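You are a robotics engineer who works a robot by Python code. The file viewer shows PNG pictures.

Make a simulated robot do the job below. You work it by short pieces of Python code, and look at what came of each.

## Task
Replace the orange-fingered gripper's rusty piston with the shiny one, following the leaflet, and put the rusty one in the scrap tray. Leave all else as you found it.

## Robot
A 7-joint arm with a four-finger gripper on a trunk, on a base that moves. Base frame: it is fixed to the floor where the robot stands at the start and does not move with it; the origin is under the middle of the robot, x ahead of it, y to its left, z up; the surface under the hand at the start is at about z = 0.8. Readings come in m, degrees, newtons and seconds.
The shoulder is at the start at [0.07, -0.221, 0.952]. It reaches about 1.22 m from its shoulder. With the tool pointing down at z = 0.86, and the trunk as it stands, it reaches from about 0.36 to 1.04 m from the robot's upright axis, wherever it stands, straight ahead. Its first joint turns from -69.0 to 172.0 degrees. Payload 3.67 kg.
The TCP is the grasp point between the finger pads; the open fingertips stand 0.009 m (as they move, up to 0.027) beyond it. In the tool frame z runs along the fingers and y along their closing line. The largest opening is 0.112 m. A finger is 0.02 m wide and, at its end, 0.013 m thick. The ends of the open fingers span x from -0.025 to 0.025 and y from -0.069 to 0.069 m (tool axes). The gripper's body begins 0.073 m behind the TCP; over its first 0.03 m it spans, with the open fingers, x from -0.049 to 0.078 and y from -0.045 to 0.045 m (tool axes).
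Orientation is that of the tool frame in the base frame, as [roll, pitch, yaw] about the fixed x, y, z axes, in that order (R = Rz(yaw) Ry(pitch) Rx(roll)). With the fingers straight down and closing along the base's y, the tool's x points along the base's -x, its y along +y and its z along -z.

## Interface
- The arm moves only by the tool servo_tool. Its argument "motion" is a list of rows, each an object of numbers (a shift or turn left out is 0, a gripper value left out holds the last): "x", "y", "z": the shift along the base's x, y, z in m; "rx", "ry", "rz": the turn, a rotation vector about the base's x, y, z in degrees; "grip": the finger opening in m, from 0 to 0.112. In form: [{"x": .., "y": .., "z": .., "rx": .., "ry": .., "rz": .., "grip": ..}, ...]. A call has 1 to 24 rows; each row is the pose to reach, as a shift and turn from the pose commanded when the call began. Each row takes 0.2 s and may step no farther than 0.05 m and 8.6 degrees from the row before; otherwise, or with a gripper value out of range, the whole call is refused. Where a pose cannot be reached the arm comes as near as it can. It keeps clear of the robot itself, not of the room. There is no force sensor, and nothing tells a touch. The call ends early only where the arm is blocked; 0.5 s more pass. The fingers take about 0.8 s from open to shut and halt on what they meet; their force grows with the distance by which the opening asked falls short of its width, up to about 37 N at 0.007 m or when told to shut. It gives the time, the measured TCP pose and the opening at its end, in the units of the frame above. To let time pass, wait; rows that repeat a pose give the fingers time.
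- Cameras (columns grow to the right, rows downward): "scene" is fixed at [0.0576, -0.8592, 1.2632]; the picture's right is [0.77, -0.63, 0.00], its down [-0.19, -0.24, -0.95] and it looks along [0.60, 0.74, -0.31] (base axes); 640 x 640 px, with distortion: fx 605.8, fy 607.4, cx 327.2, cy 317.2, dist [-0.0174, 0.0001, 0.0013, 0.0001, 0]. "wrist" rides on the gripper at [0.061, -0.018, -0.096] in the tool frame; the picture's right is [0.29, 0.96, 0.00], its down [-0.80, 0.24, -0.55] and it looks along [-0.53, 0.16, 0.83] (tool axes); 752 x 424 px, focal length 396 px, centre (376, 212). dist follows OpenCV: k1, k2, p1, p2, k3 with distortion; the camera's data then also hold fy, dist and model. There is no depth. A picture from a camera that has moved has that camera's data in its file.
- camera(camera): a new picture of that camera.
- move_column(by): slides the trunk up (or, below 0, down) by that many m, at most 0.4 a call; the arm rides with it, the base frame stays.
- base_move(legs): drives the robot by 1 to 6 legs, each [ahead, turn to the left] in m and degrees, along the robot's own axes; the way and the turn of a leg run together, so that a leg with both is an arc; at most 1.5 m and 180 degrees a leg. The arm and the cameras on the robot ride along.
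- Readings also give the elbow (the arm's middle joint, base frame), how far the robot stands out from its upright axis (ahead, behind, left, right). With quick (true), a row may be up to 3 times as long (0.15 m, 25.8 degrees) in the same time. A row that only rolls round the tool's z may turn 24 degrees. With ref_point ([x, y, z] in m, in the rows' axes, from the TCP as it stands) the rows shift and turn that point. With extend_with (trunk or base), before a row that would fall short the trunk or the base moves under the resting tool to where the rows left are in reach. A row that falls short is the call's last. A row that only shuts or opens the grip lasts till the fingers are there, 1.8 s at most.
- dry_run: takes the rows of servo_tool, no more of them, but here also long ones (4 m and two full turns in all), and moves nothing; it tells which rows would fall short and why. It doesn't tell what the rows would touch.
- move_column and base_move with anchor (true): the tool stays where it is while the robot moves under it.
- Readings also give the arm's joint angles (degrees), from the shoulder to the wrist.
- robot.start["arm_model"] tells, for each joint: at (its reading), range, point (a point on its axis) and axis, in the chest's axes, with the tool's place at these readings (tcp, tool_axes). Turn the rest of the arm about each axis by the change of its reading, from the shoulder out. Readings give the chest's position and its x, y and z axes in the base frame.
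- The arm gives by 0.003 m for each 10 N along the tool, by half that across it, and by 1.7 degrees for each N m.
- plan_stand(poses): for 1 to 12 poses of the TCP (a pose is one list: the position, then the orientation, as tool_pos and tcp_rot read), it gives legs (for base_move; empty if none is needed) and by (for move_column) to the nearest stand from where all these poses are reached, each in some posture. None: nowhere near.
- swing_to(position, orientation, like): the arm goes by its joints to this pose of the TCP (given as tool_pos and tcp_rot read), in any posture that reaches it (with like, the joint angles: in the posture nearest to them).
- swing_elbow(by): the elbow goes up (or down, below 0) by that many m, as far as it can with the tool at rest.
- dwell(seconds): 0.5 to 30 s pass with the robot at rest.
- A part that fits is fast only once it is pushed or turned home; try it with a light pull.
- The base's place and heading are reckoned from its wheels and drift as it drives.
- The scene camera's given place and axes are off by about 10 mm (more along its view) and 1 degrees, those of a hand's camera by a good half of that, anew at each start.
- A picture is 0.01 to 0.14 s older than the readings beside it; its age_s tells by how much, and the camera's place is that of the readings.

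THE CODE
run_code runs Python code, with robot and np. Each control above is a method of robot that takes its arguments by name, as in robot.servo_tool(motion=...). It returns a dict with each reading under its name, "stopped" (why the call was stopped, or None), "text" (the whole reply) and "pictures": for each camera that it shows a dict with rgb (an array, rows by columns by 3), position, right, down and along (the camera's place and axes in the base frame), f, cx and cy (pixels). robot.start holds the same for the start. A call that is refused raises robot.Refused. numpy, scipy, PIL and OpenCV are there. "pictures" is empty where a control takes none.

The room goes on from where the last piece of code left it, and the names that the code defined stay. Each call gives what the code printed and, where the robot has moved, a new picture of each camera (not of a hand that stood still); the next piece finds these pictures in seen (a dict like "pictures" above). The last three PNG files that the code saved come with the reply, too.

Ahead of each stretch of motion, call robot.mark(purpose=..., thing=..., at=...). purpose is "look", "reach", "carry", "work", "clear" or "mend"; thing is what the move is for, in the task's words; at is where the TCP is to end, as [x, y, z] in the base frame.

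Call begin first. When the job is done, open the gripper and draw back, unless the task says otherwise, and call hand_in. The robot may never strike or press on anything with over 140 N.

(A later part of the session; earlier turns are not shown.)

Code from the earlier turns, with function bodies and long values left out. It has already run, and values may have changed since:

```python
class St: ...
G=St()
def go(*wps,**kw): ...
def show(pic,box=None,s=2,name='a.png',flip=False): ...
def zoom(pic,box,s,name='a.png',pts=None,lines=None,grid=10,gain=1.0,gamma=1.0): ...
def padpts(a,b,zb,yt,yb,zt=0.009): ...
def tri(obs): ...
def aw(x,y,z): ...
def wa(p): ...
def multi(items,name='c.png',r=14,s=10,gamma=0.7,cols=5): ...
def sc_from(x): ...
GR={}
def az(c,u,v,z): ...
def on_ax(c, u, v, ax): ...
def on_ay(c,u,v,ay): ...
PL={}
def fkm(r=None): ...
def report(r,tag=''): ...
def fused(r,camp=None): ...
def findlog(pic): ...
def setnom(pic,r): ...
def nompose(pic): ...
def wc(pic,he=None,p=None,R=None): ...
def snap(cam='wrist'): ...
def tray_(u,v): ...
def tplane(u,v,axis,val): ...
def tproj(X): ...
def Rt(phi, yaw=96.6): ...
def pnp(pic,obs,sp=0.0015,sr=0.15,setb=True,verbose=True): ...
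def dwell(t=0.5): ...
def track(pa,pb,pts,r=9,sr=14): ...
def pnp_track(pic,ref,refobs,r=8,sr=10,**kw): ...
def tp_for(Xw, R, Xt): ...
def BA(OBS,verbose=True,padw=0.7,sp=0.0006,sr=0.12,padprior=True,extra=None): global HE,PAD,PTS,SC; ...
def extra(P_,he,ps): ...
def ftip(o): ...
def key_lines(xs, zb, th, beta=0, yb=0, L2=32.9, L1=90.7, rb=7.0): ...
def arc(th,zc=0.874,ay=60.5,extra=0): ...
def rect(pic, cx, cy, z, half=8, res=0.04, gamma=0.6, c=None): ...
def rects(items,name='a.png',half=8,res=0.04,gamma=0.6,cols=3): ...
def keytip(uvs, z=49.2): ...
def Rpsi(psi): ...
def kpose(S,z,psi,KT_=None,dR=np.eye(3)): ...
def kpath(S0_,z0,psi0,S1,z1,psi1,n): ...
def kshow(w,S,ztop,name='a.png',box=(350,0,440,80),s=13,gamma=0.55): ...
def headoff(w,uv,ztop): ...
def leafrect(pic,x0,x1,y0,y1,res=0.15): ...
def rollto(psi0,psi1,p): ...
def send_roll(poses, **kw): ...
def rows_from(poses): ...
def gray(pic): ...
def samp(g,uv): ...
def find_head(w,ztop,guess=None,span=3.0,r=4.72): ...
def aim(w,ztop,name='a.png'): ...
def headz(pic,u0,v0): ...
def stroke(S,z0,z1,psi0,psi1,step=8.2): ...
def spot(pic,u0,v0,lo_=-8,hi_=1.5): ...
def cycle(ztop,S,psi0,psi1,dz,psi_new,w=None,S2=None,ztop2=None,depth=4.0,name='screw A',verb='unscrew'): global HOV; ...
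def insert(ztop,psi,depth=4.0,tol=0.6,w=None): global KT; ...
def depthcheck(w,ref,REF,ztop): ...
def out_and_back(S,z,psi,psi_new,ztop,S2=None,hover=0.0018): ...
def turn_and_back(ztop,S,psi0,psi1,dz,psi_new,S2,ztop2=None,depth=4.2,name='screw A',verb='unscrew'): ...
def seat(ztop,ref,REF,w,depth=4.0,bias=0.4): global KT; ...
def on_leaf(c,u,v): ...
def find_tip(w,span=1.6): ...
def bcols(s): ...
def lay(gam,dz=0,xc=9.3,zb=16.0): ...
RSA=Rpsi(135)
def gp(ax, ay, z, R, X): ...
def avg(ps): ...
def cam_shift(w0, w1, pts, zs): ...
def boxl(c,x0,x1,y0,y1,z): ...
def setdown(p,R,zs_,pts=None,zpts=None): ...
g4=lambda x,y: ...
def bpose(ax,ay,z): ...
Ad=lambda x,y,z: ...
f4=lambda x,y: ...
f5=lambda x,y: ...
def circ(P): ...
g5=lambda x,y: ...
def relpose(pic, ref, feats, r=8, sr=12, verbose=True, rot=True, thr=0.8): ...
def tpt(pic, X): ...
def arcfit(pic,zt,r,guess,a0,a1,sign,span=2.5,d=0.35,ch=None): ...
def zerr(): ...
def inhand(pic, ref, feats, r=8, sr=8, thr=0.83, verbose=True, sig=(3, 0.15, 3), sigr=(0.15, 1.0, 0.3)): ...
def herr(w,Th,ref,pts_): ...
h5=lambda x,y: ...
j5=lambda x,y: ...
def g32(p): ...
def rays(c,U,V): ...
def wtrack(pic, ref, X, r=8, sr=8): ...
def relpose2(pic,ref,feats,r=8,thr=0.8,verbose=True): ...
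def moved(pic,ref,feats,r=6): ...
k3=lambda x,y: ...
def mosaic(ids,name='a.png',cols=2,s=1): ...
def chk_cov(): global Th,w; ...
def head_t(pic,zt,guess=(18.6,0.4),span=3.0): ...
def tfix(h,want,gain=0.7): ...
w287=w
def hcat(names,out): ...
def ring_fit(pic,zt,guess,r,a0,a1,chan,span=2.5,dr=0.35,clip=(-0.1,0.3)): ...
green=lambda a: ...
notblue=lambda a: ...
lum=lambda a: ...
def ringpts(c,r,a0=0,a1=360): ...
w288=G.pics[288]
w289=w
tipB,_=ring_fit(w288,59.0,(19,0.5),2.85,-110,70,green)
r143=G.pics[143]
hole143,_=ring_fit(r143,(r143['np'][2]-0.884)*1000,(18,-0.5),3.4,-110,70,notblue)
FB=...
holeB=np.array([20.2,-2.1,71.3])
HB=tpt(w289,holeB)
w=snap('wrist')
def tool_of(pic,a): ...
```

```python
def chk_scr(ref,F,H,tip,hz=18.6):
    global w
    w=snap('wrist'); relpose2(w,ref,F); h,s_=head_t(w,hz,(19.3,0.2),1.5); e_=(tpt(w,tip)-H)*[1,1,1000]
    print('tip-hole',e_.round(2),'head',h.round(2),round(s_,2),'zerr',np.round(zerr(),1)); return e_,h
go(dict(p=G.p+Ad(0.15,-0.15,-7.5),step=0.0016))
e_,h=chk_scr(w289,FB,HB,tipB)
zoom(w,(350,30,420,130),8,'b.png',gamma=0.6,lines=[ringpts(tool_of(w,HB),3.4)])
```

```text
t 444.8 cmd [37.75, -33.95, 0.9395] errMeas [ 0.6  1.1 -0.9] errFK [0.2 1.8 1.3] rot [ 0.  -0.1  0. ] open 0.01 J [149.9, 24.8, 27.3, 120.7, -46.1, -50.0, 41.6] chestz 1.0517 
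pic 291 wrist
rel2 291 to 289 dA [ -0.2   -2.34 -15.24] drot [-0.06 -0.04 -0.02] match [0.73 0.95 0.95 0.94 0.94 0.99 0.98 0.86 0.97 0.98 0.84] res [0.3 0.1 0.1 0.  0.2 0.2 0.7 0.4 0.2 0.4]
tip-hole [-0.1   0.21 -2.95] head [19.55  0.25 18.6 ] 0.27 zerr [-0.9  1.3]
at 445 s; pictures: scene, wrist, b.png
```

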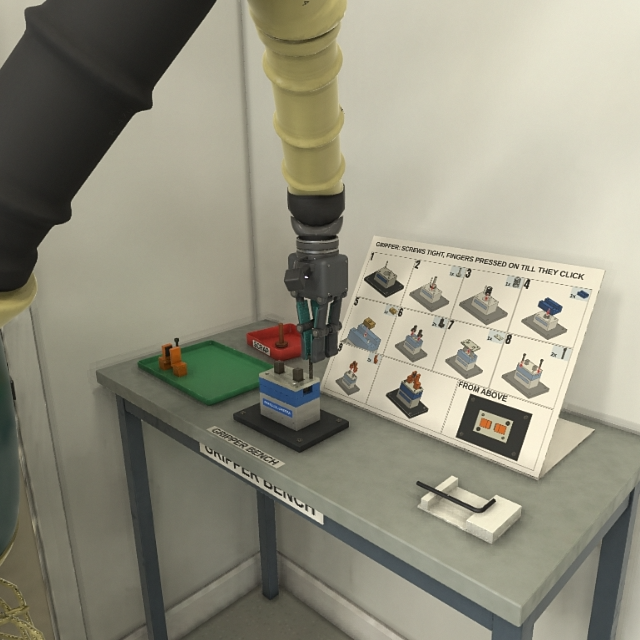

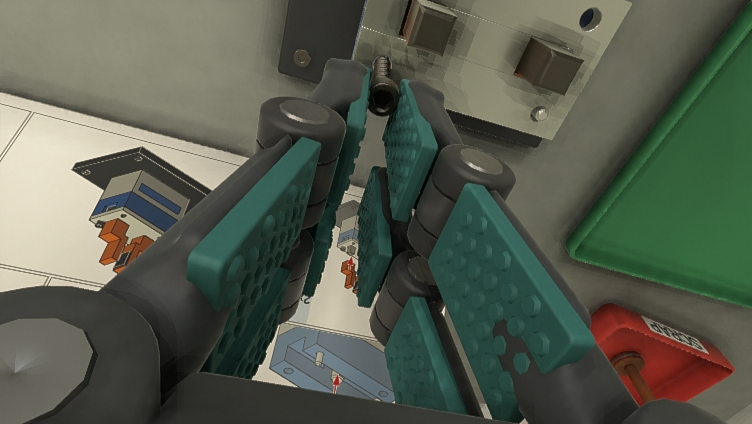

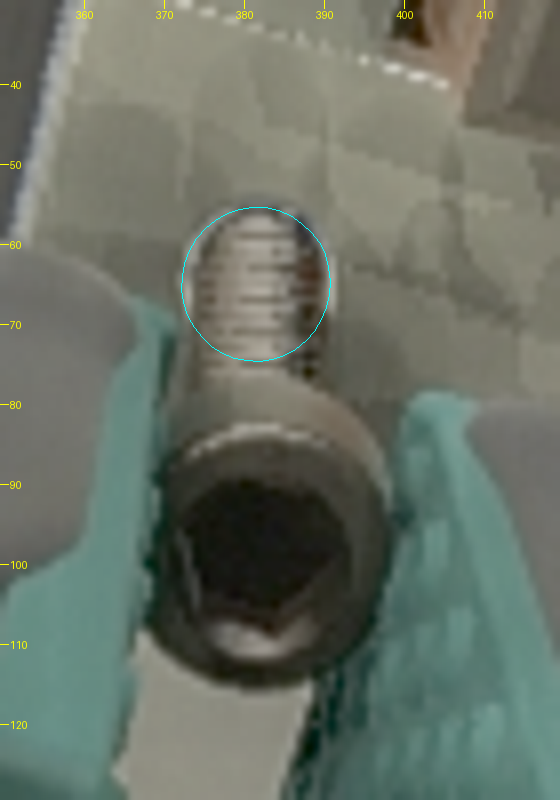

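```python
go(dict(p=G.p+Ad(-0.1,0,-11),step=0.0028))
e_,h=chk_scr(w289,FB,HB,tipB)
if e_[2]<-12.5:
    go(dict(p=G.p+Ad(0.6*(-0.4-e_[0]),0.6*(0.35-e_[1]),-28-e_[2]),step=0.003))
    e_,h=chk_scr(w289,FB,HB,tipB)
mosaic([w['id'],142],'a.png',s=1.2)
```

```text
t 445.9 cmd [37.65, -33.95, 0.9285] errMeas [-0.  -0.2  0.3] errFK [-0.2  0.7  1.1] rot [-0. -0. -0.] open 0.01 J [149.2, 24.4, 26.7, 121.0, -46.6, -48.8, 41.9] chestz 1.0517 
pic 292 wrist
rel2 292 to 289 dA [ -0.49  -3.37 -26.04] drot [-0.08  0.1   0.03] match [0.87 0.92 0.91 0.89 0.91 0.99 0.98 0.8  0.96 0.96 0.7 ] res [0.1 0.4 0.1 0.2 0.2 0.1 0.3 0.4 0.3]
tip-hole [ -0.55  -0.85 -13.7 ] head [19.5 -0.  18.6] 0.28 zerr [0.3 1.1]
 t 447.3 cmd [37.7374, -33.2289, 0.9142] errMeas [-0.3 -0.4  0.3] errFK [-1.1 -0.2  0.6] rot [-0.  0.  0.] open 0.01 J [148.0, 24.2, 26.4, 121.4, -47.9, -47.5, 42.8] chestz 1.0518 
pic 293 wrist
rel2 293 to 289 dA [ -0.4   -3.04 -40.29] drot [-0.15  0.12  0.01] match [0.87 0.91 0.84 0.88 0.89 0.98 0.97 0.67 0.93 0.93 0.64] res [0.3 0.7 1.2 0.3 0.1 0.3 0.3 0.6 0.2]
tip-hole [ -0.47  -0.59 -27.95] head [19.5 -0.  18.6] 0.3 zerr [0.3 0.6]
at 447 s; pictures: scene, wrist, a.png
```

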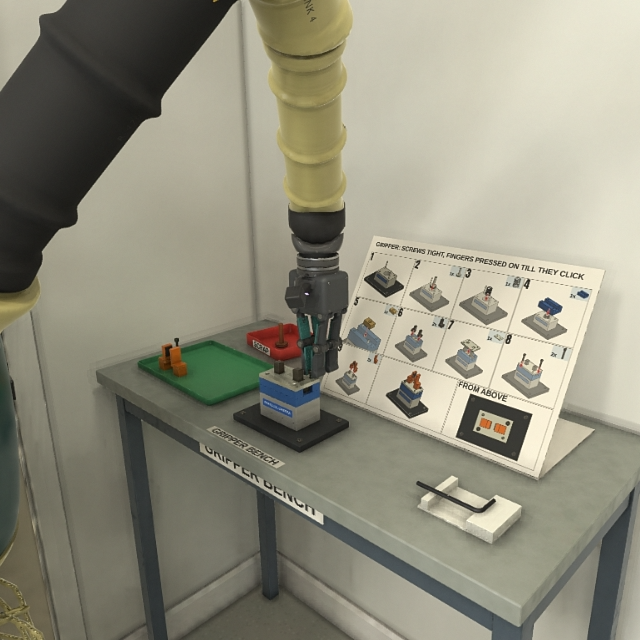

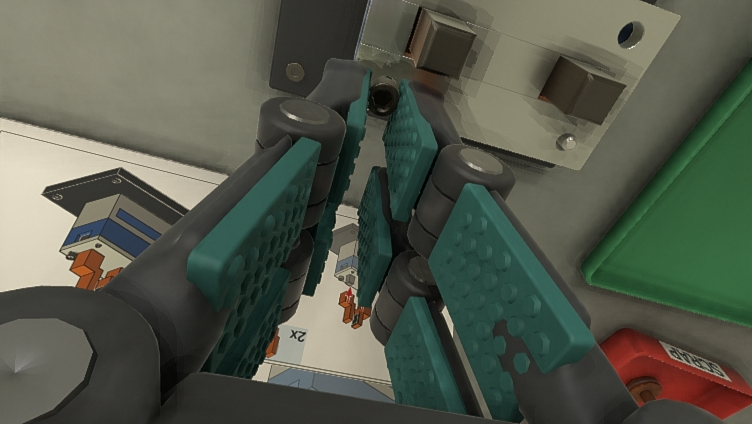

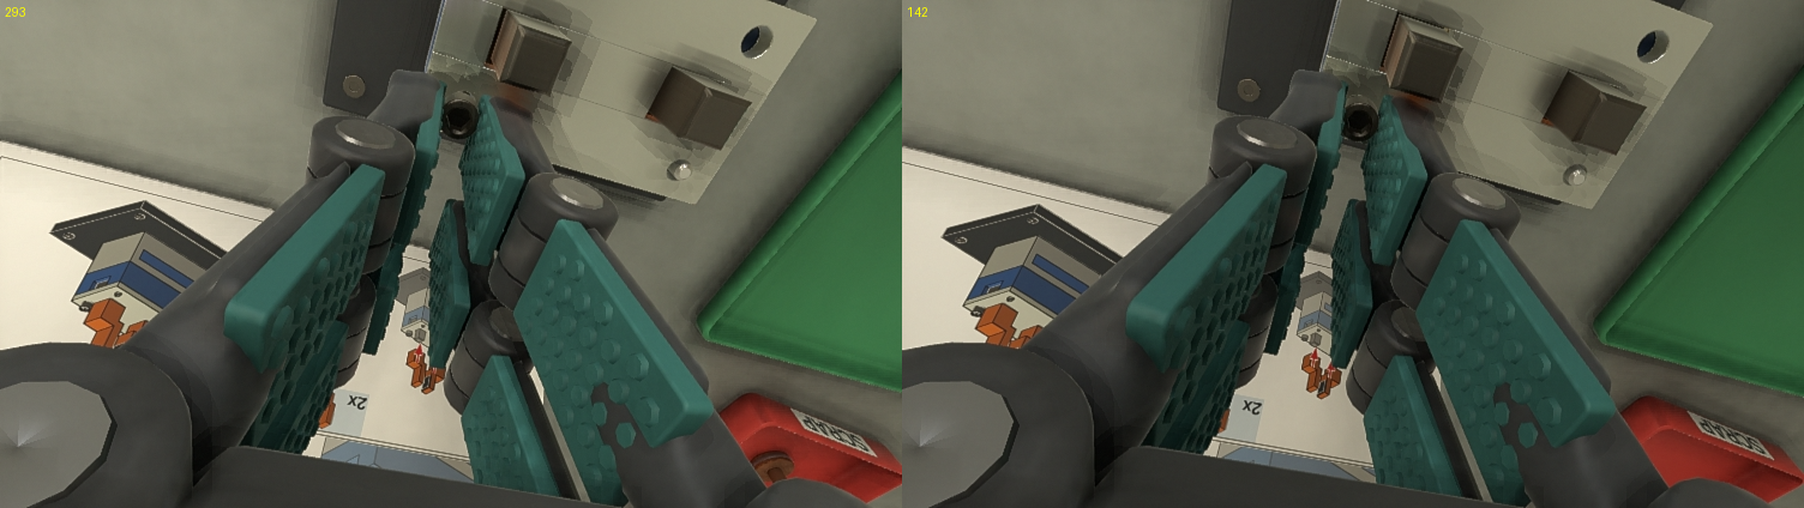

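```python
r142=G.pics[142]; r141=G.pics[141]
F142=[((288,75),0.812),((561,146),0.886),((583,280),0.812),((266,91),0.812),((35,196),0.83),((113,173),0.817),((46,195),0.83),((109,179),0.82),((291,339),0.885)]
def cmpB(w,hz=18.6):
    relpose2(w,r142,F142); h,s_=head_t(w,hz,(19.3,0.2),1.5)
    d=(tpt(w,h)-tpt(r142,[18.35,0,19.3]))*[1,1,1000]; print('head',h,'rel to 142',d.round(2)); return d
w293=w
cmpB(w293)
zoom(r142,(0,0,752,424),2,'a.png',pts=[f[0] for f in F142],grid=50)
print(head_t(r141,19.0), head_t(G.pics[140],33))
```

```text
rel2 293 to 142 dA [ 1.52 -2.04  1.76] drot [-0.23 -0.12 -0.14] match [0.88 0.94 0.93 0.97 0.99 0.99 0.94 0.96 0.93] res [0.1 0.1 0.2 0.1 0.1 0.  0.2 0.1 0.3]
head [19.5 -0.  18.6] rel to 142 [ 0.42 -2.07  2.42]
(array([18.35, -0.6 , 19.  ]), np.float64(0.19386478501775503)) (array([18.55,  1.1 , 33.  ]), np.float64(0.24242007899604212))
at 447 s; pictures: a.png
```

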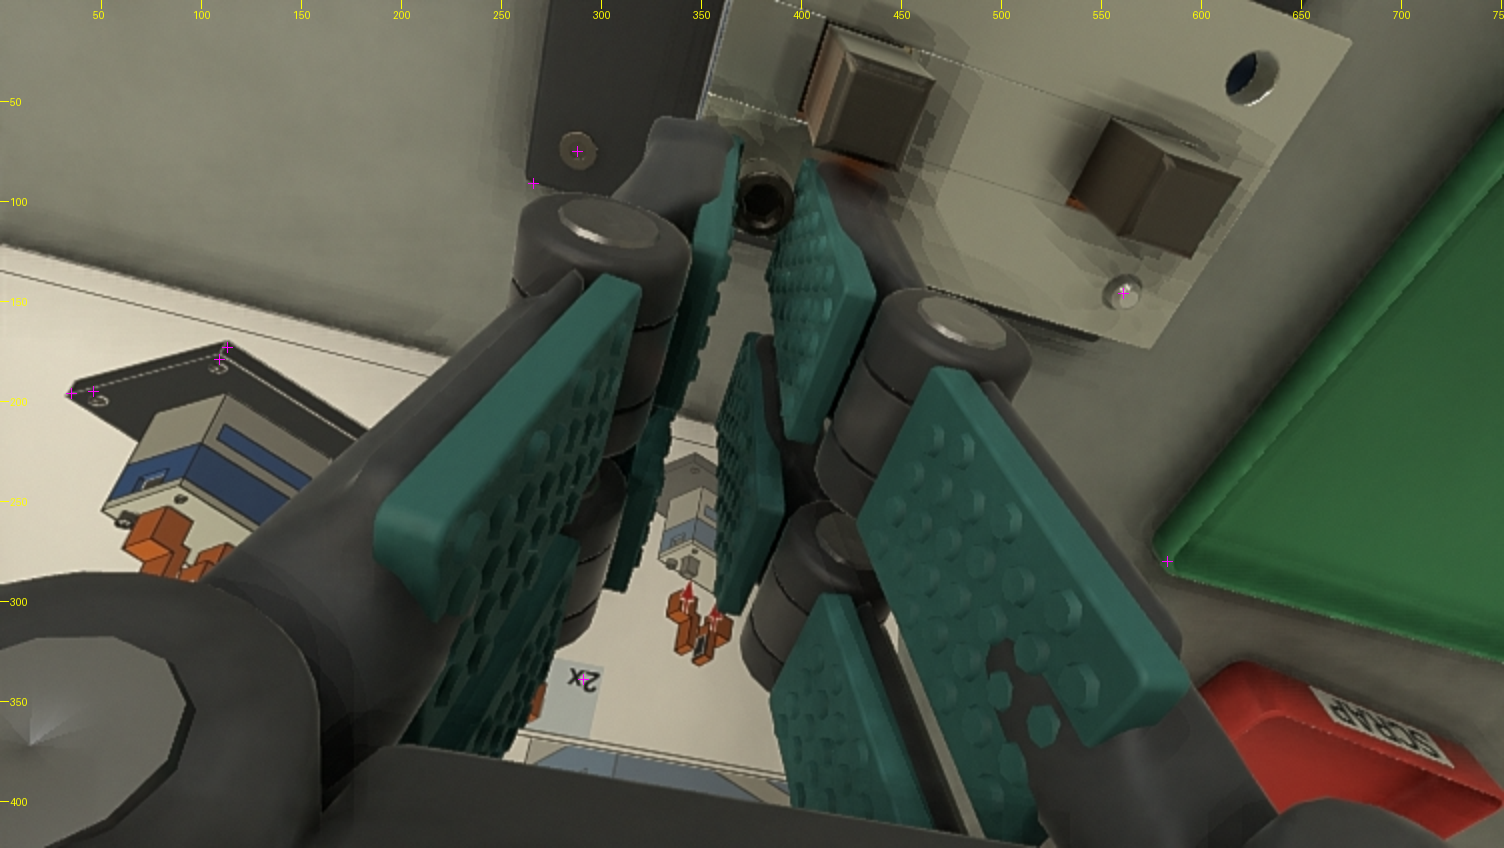

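```python
go(dict(p=G.p+Ad(0.0,1.1,-0.8),n=1))
w=snap('wrist'); d=cmpB(w)
go(dict(p=G.p+Ad(0.5*(0.3-d[0]),0.6*(-0.9-d[1]),-d[2]-0.6),n=2))
w=snap('wrist'); d=cmpB(w); print(zerr())
mosaic([w['id'],142],'a.png',s=1.2)
```

```text
t 447.7 cmd [37.7374, -32.1289, 0.9134] errMeas [1.4 0.3 0.3] errFK [0.1 1.  1.1] rot [-0.  -0.  -0.1] open 0.01 J [147.9, 23.9, 26.5, 121.3, -47.8, -47.3, 43.0] chestz 1.0518 
pic 294 wrist
rel2 294 to 142 dA [ 2.38 -0.31  0.54] drot [-0.26 -0.14 -0.14] match [0.82 0.95 0.92 0.97 0.99 0.99 0.94 0.93 0.96] res [0.  0.1 0.1 0.1 0.1 0.  0.1 0.1 0.2]
head [19.5 -0.  18.6] rel to 142 [ 1.27 -0.36  1.19]
 t 448.5 cmd [37.2504, -32.4558, 0.9116] errMeas [ 0.3 -0.3 -0.7] errFK [0.4 0.3 0.6] rot [-0.  -0.1 -0. ] open 0.0094 J [147.8, 23.9, 26.3, 121.4, -48.0, -47.0, 43.0] chestz 1.0518 
pic 295 wrist
rel2 295 to 142 dA [ 1.46 -0.58 -1.21] drot [-0.15 -0.22 -0.17] match [0.79 0.93 0.94 0.97 1.   0.99 0.99 0.95 0.97] res [0.  0.1 0.  0.  0.  0.  0.  0. ]
head [19.95  0.   18.6 ] rel to 142 [-0.06 -0.57 -0.59]
(np.float64(-0.7065540400084114), np.float64(0.5681811125526348))
at 449 s; pictures: scene, wrist, a.png
```

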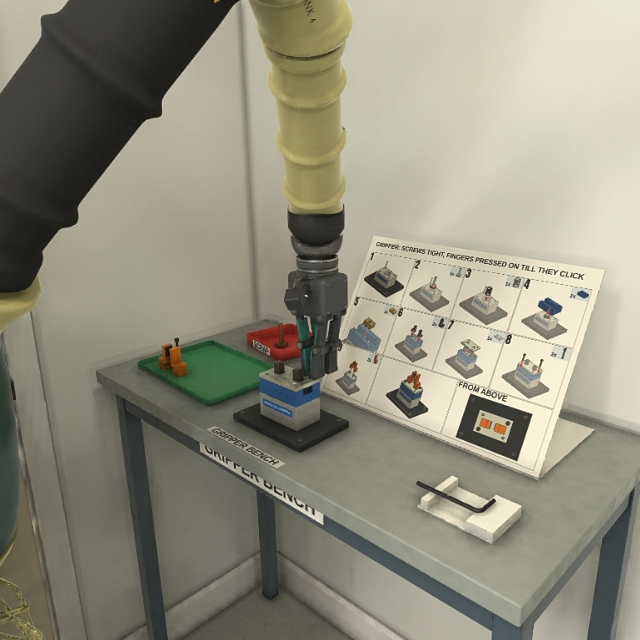

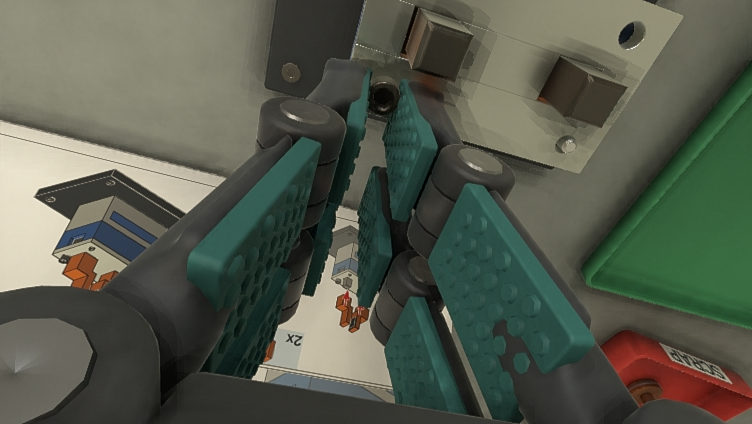

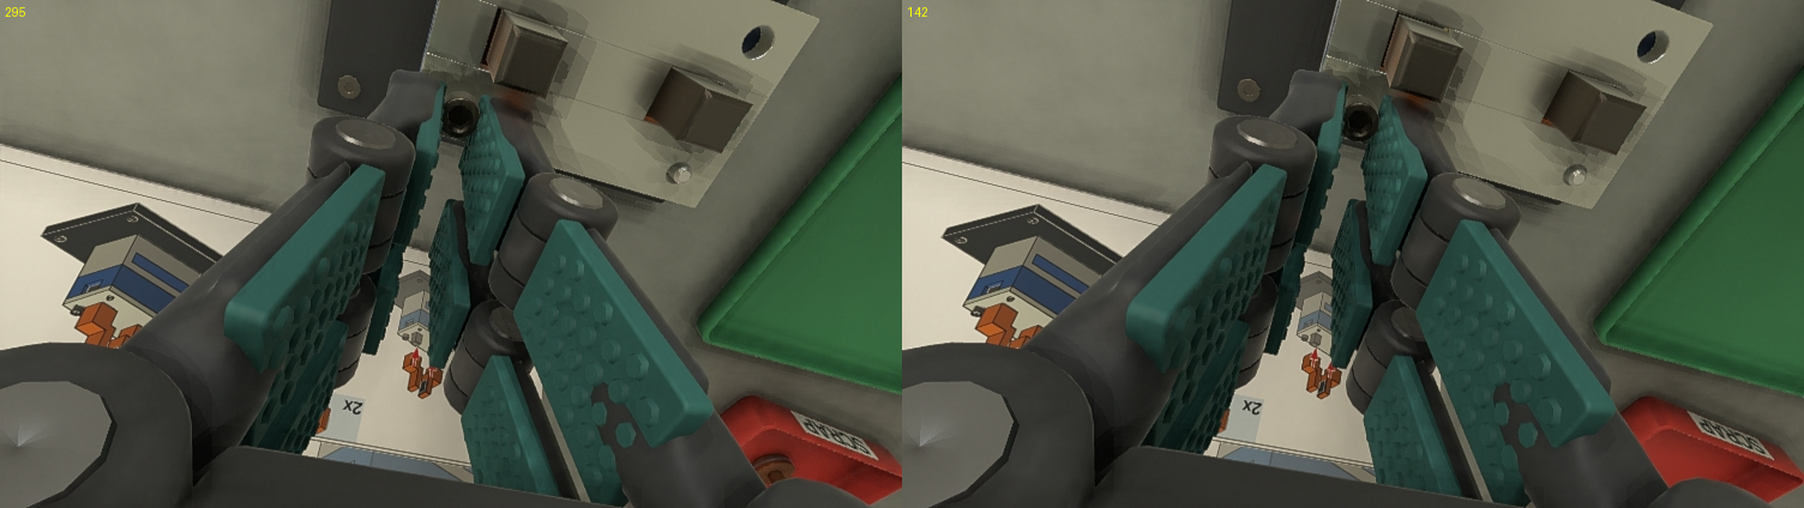

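```python
robot.mark(purpose='clear',thing='screw',at=aw(37.3,-32.4,0.94).tolist())
go(dict(g=0.020,n=1),quiet=True)
w296=snap('wrist'); cmpB(w296)
go(dict(p=aw(37.3,-32.4,0.927),step=0.012),dict(p=aw(37.3,-32,0.940),n=1))
w=snap('wrist'); s=snap('scene')
for i in range(100,152):
    pc=G.pics[i]
    if pc['rgb'].shape[0]==640: print(i,end=' ')
zoom(s,(250,345,330,415),8,'a.png'); show(w,None,1.6,'b.png')
```

```text
pic 296 wrist
rel2 296 to 142 dA [ 1.71 -1.19 -1.6 ] drot [-0.13 -0.16 -0.19] match [0.69 0.95 0.92 0.77 0.99 0.99 0.94 0.92 0.97] res [0.  0.  0.  0.  0.1 0.  0.1]
head [20.1   0.85 18.6 ] rel to 142 [ 0.02 -0.32 -0.95]
 t 450.2 cmd [37.3, -32.0, 0.94] errMeas [-0.7  0.3 -0.3] errFK [-0.5  1.5  0.5] rot [ 0.1 -0.  -0.1] open 0.0196 J [150.0, 24.5, 27.2, 120.8, -45.7, -49.8, 41.6] chestz 1.0518 
pic 297 wrist
pic 298 scene
104 106 108 112 114 118 120 127 128 129 130 131 132 133 134 136 144 150
at 450 s; pictures: scene, wrist, a.png, b.png
```

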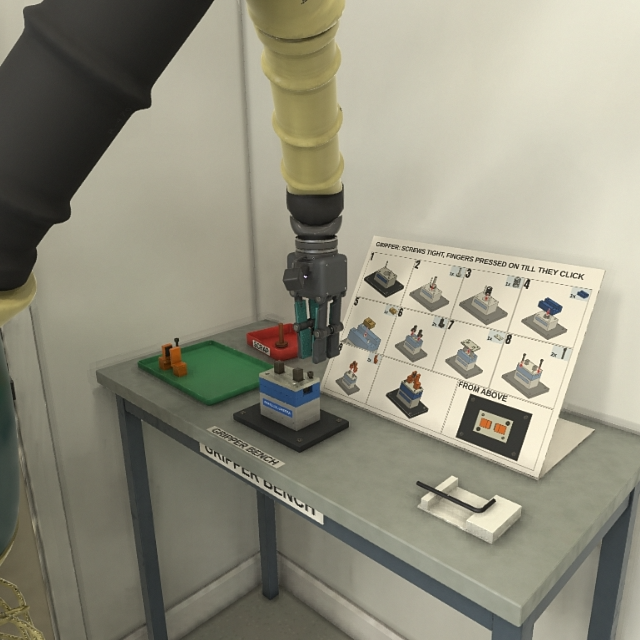

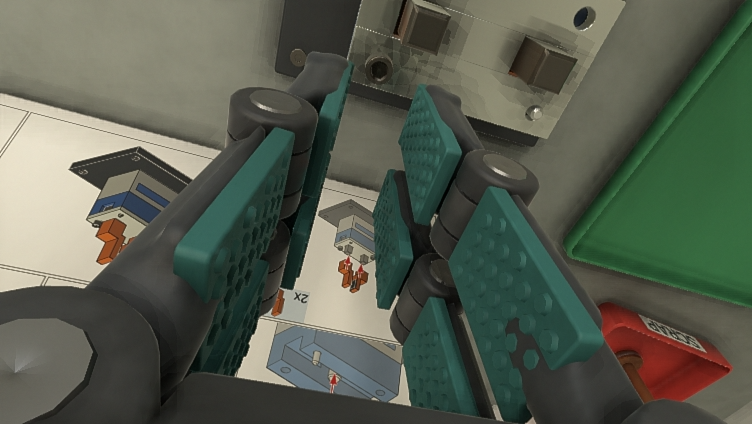

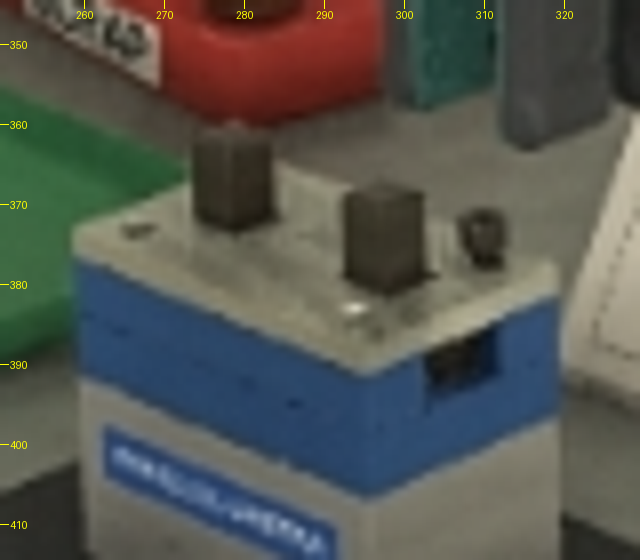

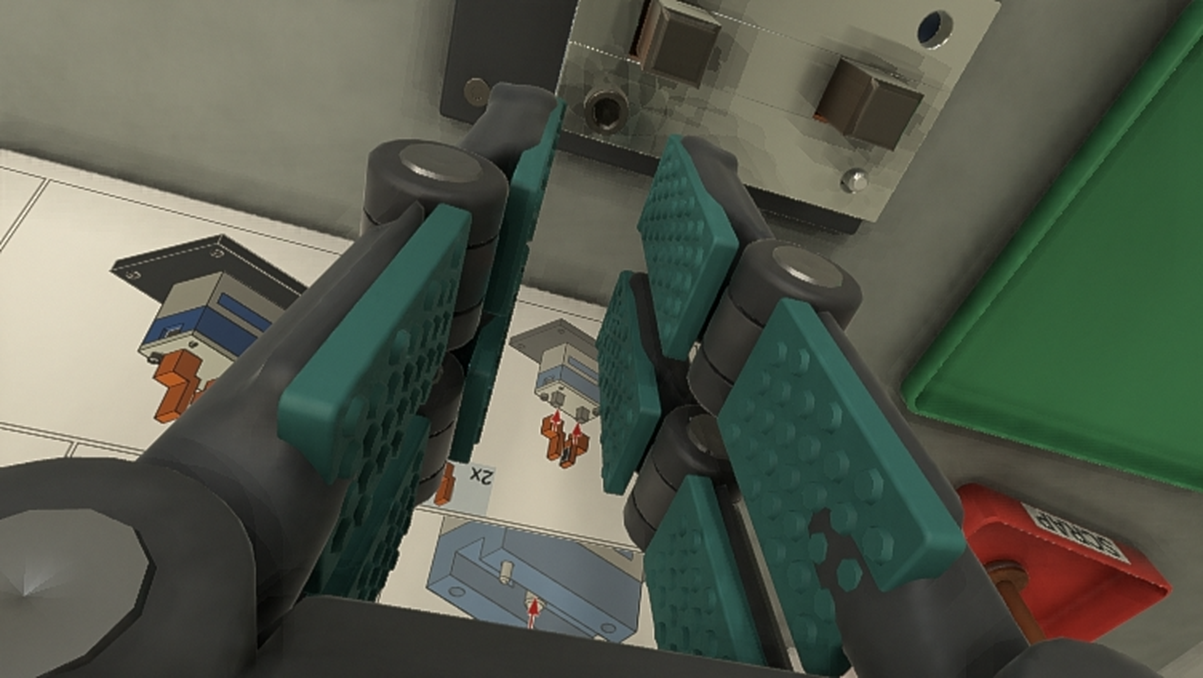

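```python
print(spot(s,310,374,-8,6),spot(G.pics[136],310,374,-8,6))
robot.mark(purpose='reach',thing='screw',at=PL['sA'].tolist())
go(dict(p=aw(33,110,0.94),R=Rpsi(45)),dict(p=aw(24,340,0.908),R=Rpsi(120)),dict(p=aw(21.6,392,0.893),R=RSA),dict(p=aw(21.6,394,0.880),step=0.007))
w=snap('wrist'); zheadA=G.pics[139]['np'][2]-0.0193
h,sc_=find_head(w,zheadA,(19,0)); print('now',h,sc_,zheadA)
mosaic([w['id'],139],'a.png',s=1.2)
```

```text
(np.float64(376.98), [99, 103, 105, 107, 103, 59, 38, 60, 53, 50, 40, 25, 49, 95, 103]) (np.float64(377.2), [108, 110, 112, 115, 112, 62, 35, 67, 57, 53, 44, 28, 42, 96, 101])
 t 454.6 cmd [21.6, 394.0, 0.88] errMeas [2.1 0.4 0.3] errFK [1.4 1.2 0.5] rot [0.1 0.2 0.1] open 0.0196 J [120.1, -1.9, 67.3, 101.8, -61.9, -63.5, -50.9] chestz 1.0517 
pic 299 wrist
now [19.15    0.5    33.6759] 0.2494804512582046 0.8467304727563275
at 455 s; pictures: scene, wrist, a.png
```

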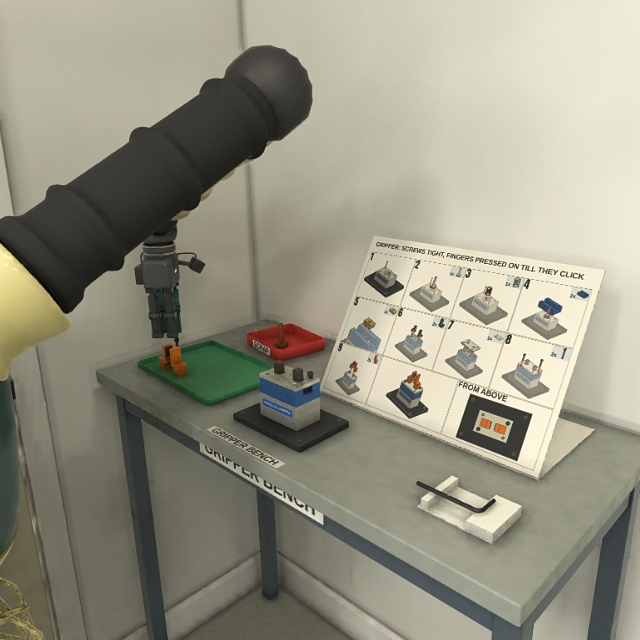

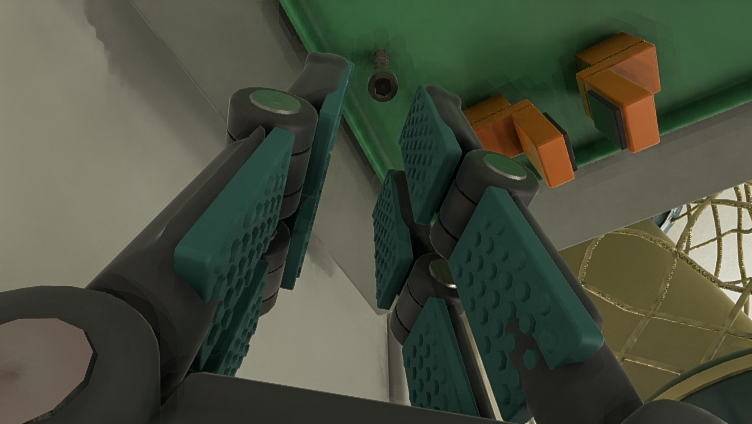

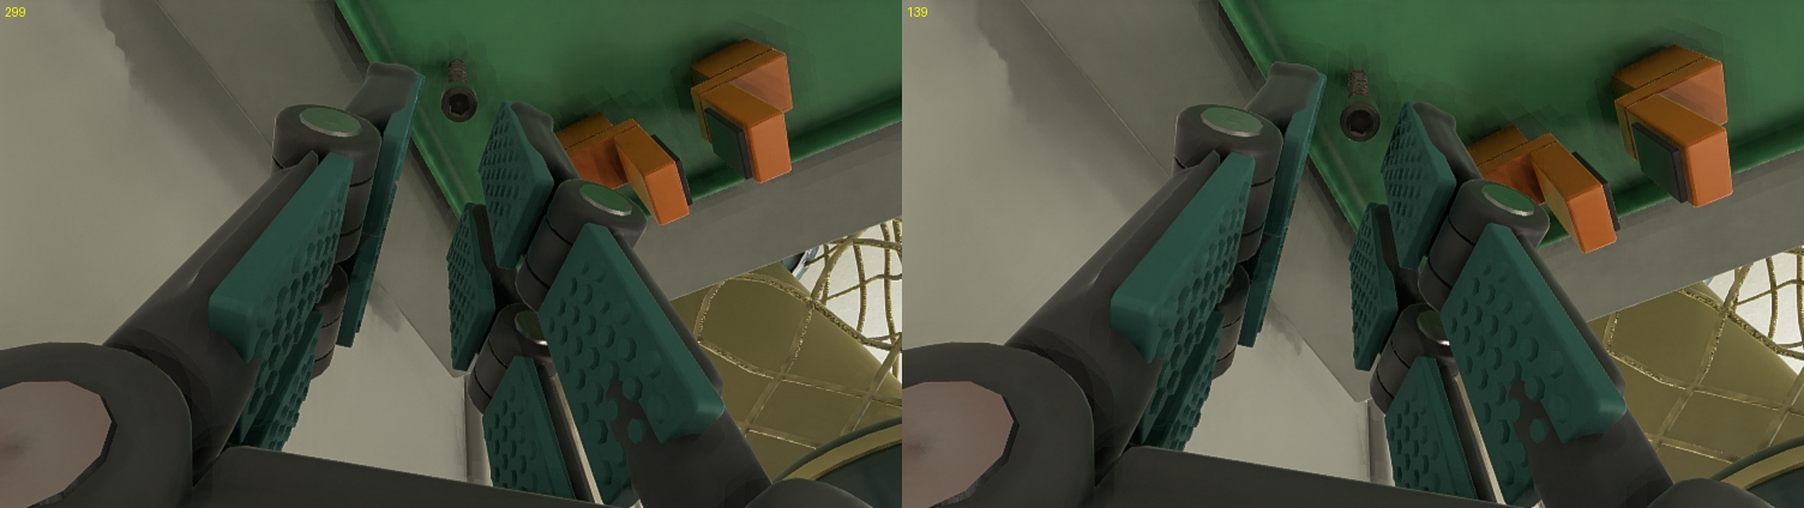

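```python
pt_=G.p+tfix(h,(19.0,0.05),0.6); pt_[2]=0.8654
go(dict(p=pt_,step=0.005))
w=snap('wrist'); h,sc_=find_head(w,zheadA,(19,0)); print('now',h,sc_); w300=w
if abs(h[1])<0.7 and 17<h[0]<20.5:
    go(dict(g=0.0,n=1))
    w=snap('wrist'); hA=h[2]; print(head_t(w,hA,(19,0)))
    print(ring_fit(w,hA+40.4,(19,0),2.85,-110,70,green),ring_fit(w300,hA+40.4,(19,0),2.85,-110,70,green))
zoom(w,(350,30,420,130),8,'t1.png',gamma=0.6); zoom(w300,(350,30,420,130),8,'t2.png',gamma=0.6); hcat(['t1.png','t2.png'],'a.png')
```

```text
t 455.5 cmd [21.4727, 393.7454, 0.8654] errMeas [-1.3  1.2  0.1] errFK [-0.6  0.9  0.3] rot [0.2 0.1 0.1] open 0.0196 J [119.6, -2.3, 66.3, 102.3, -62.7, -62.1, -50.3] chestz 1.0517 
pic 300 wrist
now [19.5    -0.75   18.7627] 0.21570747448596658
at 456 s; pictures: scene, wrist, a.png
```

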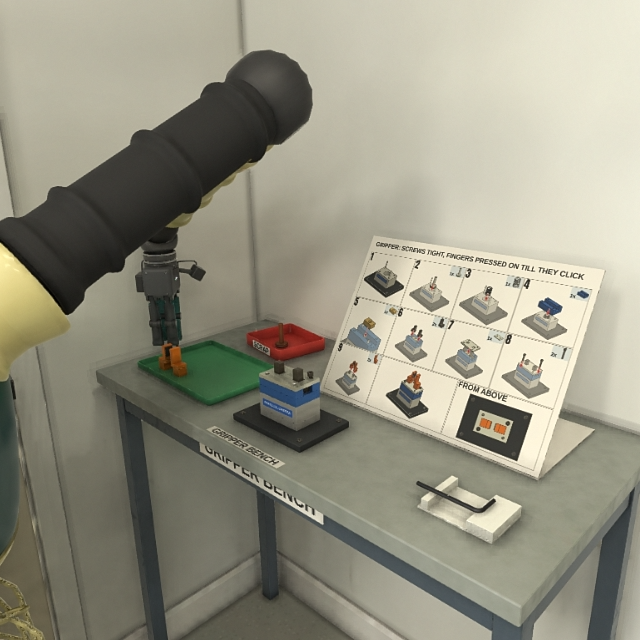

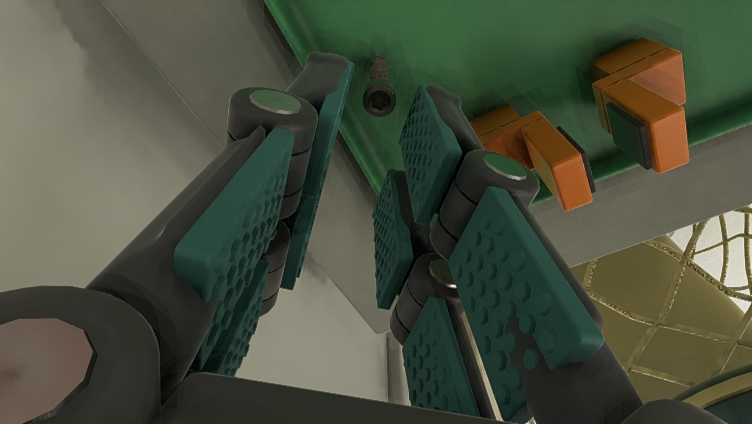

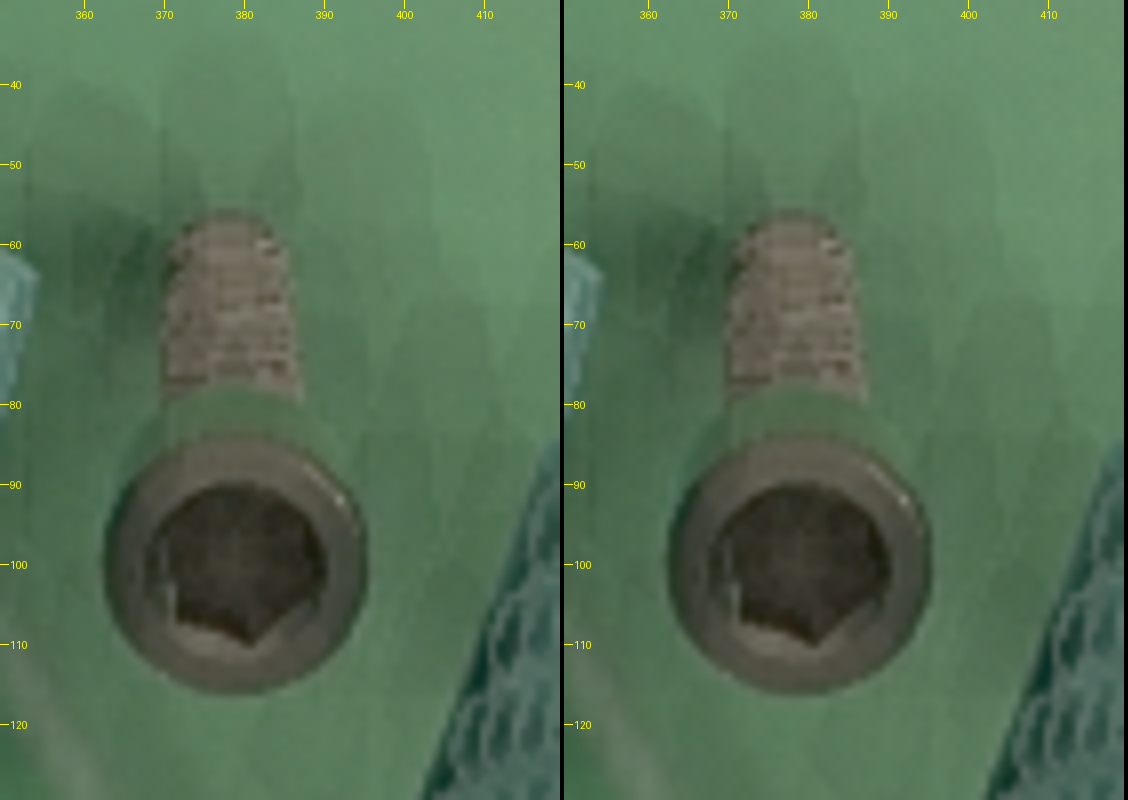

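```python
pt_=G.p+tfix(h,(19.3,0.0),0.8)
go(dict(p=pt_,n=1),dict(p=pt_,n=1),dict(g=0.0,n=1))
w=snap('wrist'); hA=(w['np'][2]-zheadA)*1000; print(hA,head_t(w,hA,(19,0)))
tipA,_=ring_fit(w,hA+40.4,(19,0),2.85,-110,70,green); print(tipA,ring_fit(w300,hA+40.4,(19,0),2.85,-110,70,green))
zoom(w,(350,30,420,130),8,'a.png',gamma=0.6,lines=[ringpts(tipA,2.85,-110,70)])
```

```text
t 456.4 cmd [22.0101, 394.0566, 0.8654] errMeas [-1.4  1.   0.2] errFK [-0.2  0.5  0.6] rot [0.2 0.1 0.1] open 0.0101 J [119.6, -2.3, 66.3, 102.2, -62.7, -62.2, -50.4] chestz 1.0517 
pic 301 wrist
18.87953831514022 (array([19.2   ,  0.05  , 18.8795]), np.float64(0.24910938022521045))
[19.14   -0.14   59.2795] (array([19.34  , -0.66  , 59.2795]), np.float64(0.2709462663078128))
at 456 s; pictures: scene, wrist, a.png
```

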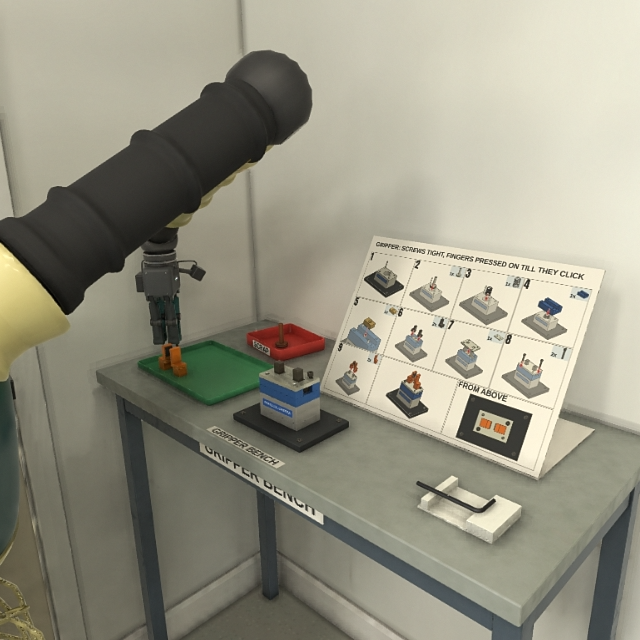

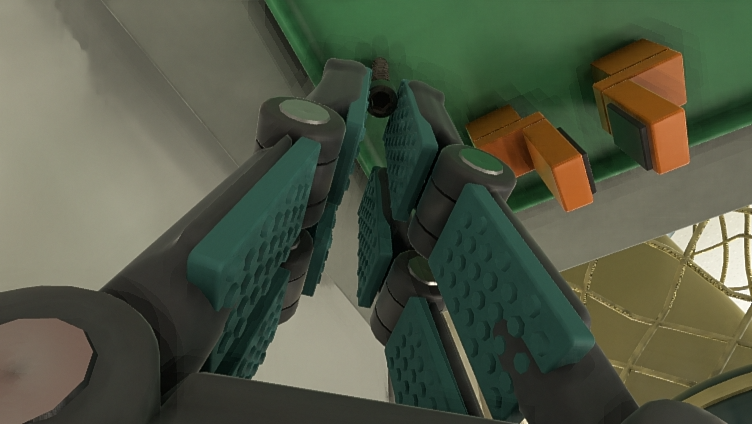

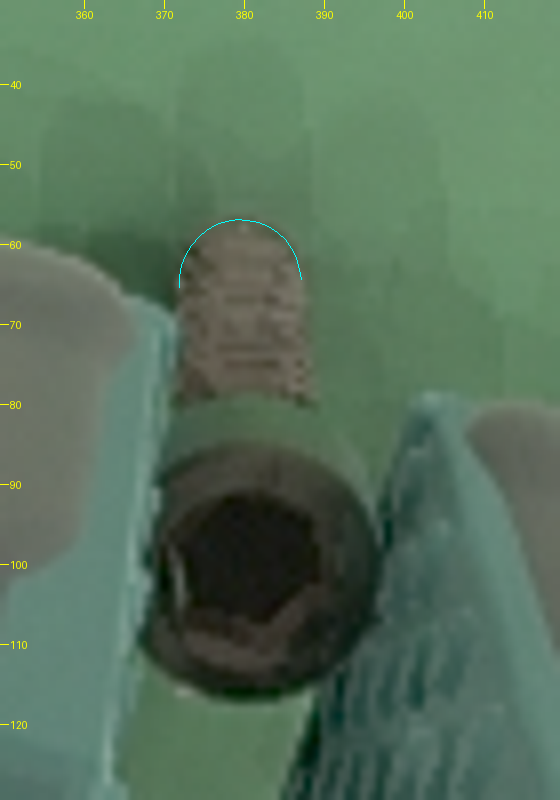

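```python
robot.mark(purpose='carry',thing='screw',at=GR['sA'].tolist())
go(dict(p=G.p+Ad(0,0,12),step=0.007),dict(p=aw(18,350,0.928)),dict(p=aw(-20,115,0.966)),dict(p=aw(-29,53,0.965)),dict(p=aw(-30.3,44.6,0.963),n=1),dict(p=aw(-30.3,44.6,0.956),step=0.004))
w=snap('wrist'); w302=w; print(head_t(w,hA,(19,0)))
holeA,s_=ring_fit(w,(w['np'][2]-0.884)*1000,(19,-0.5),3.4,-110,70,notblue,span=3); print(holeA,s_,tipA)
zoom(w,(355,35,405,85),14,'b.png',gamma=0.6,lines=[ringpts(holeA,3.4),ringpts(tipA,2.85,-110,70)])
zoom(w,(0,0,752,424),2,'a.png',grid=50)
```

```text
t 459.9 cmd [-30.3, 44.6, 0.956] errMeas [ 0.7  0.  -2. ] errFK [-0.2 -0.1 -0.3] rot [-0.2  0.   0.1] open 0.0101 J [131.6, 39.0, 60.1, 128.3, -65.1, -71.0, -65.1] chestz 1.0508 
pic 302 wrist
(array([19.1   ,  0.05  , 18.8795]), np.float64(0.2758097987746073))
[18.16   -0.62   71.4339] 0.09703561863548371 [19.14   -0.14   59.2795]
at 460 s; pictures: scene, wrist, b.png, a.png
```

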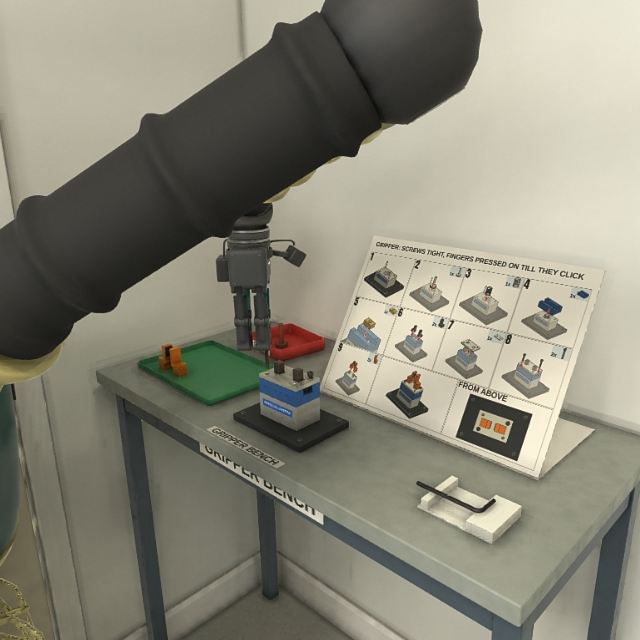

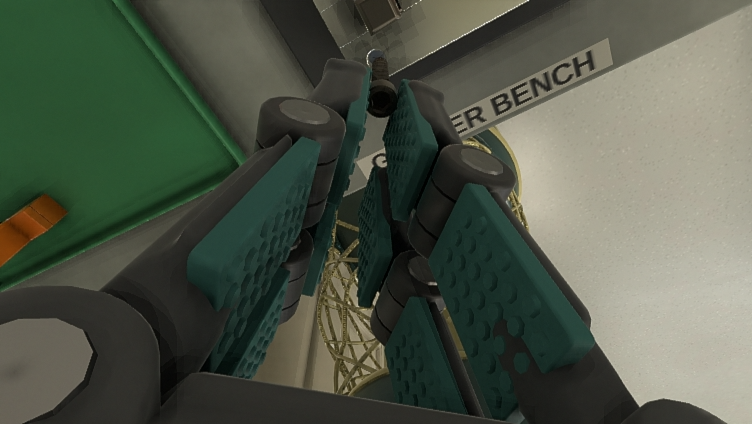

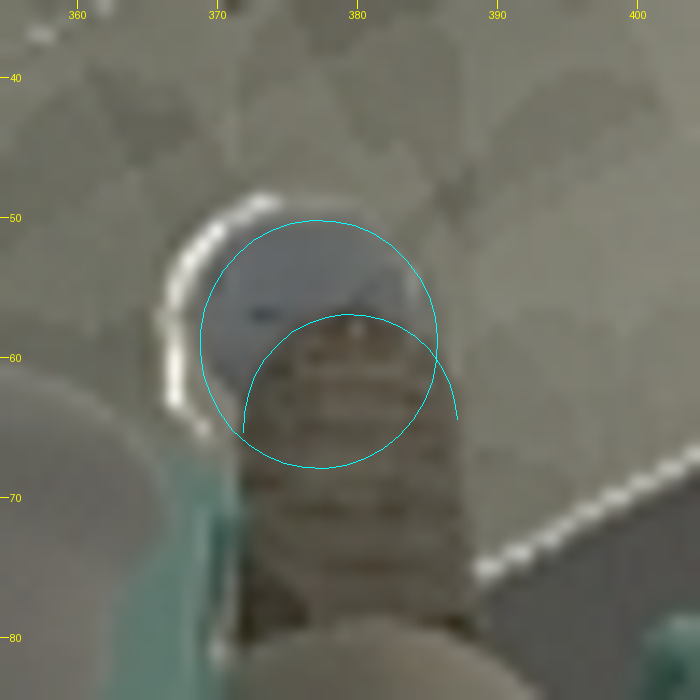

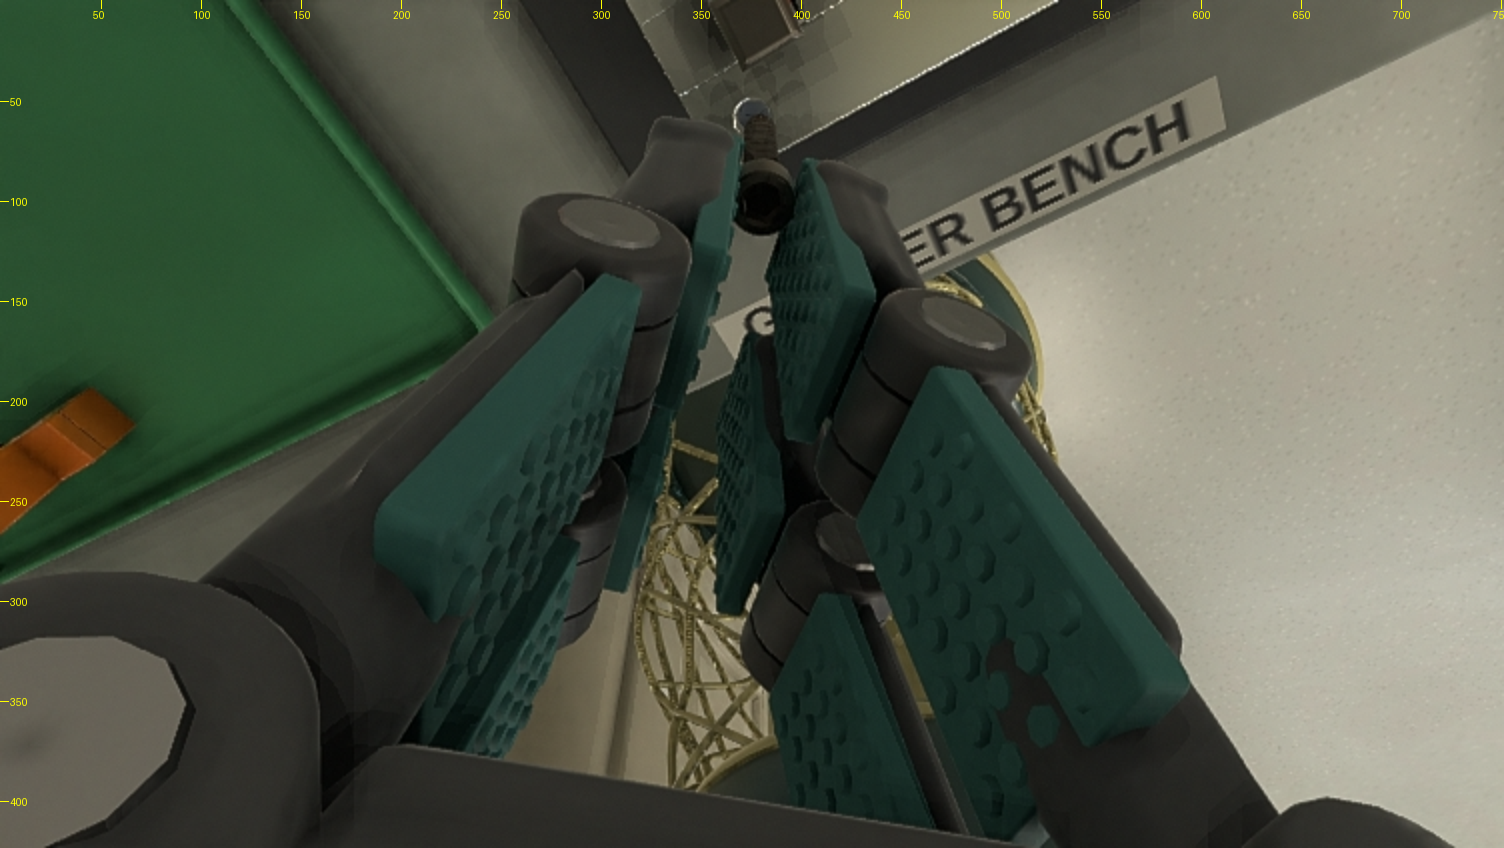

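```python
holeA=np.array([18.2,-0.88,71.43]); HA=tpt(w302,holeA); print(HA,tpt(w302,tipA))
FA=[((607,40),0.8006),((610,63),0.8006),((585,63),0.8006),((540,85),0.8006),((503,102),0.8006),((476,117),0.8006),((372,32),0.903),((399,17),0.903),((340,47),0.884),((357,161),0.8006),((45,196),0.828),((65,212),0.828),((235,165),0.808)]
r116=G.pics[116]; r119=G.pics[119]
e0=(tpt(w302,tipA)-HA)
go(dict(p=G.p+Ad(-0.7*e0[0],-0.7*e0[1],-4),n=1),dict(p=G.p+Ad(-0.7*e0[0],-0.7*e0[1],-8.5),n=2))
e_,h=chk_scr(w302,FA,HA,tipA,hA)
zoom(w,(355,35,405,85),14,'b.png',gamma=0.6,lines=[ringpts(tool_of(w,HA),3.4),ringpts(tool_of(w,HA),3.9),ringpts(tipA,2.85,-110,70)])
```

```text
[-16.6486  32.1633   0.884 ] [-16.5042  31.0111   0.8962]
 t 460.8 cmd [-30.4011, 45.4066, 0.9475] errMeas [-0.5 -1.2  0. ] errFK [-0.7  0.5  0.2] rot [-0.2  0.   0.1] open 0.0101 J [131.2, 38.7, 59.6, 128.6, -65.8, -70.2, -64.7] chestz 1.0508 
pic 303 wrist
rel2 303 to 302 dA [-0.05  0.94 -7.65] drot [ 0.14 -0.    0.03] match [0.99 0.99 0.98 0.99 0.98 0.98 0.67 0.84 0.91 0.9  0.93 0.91 0.94] res [0.  0.1 0.  0.1 0.1 0.2 0.1 0.1 2.2 0.1 0.2 1.6]
tip-hole [ 0.11 -0.06  4.47] head [19.1   0.05 18.88] 0.27 zerr [0.  0.2]
at 461 s; pictures: scene, wrist, b.png
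```

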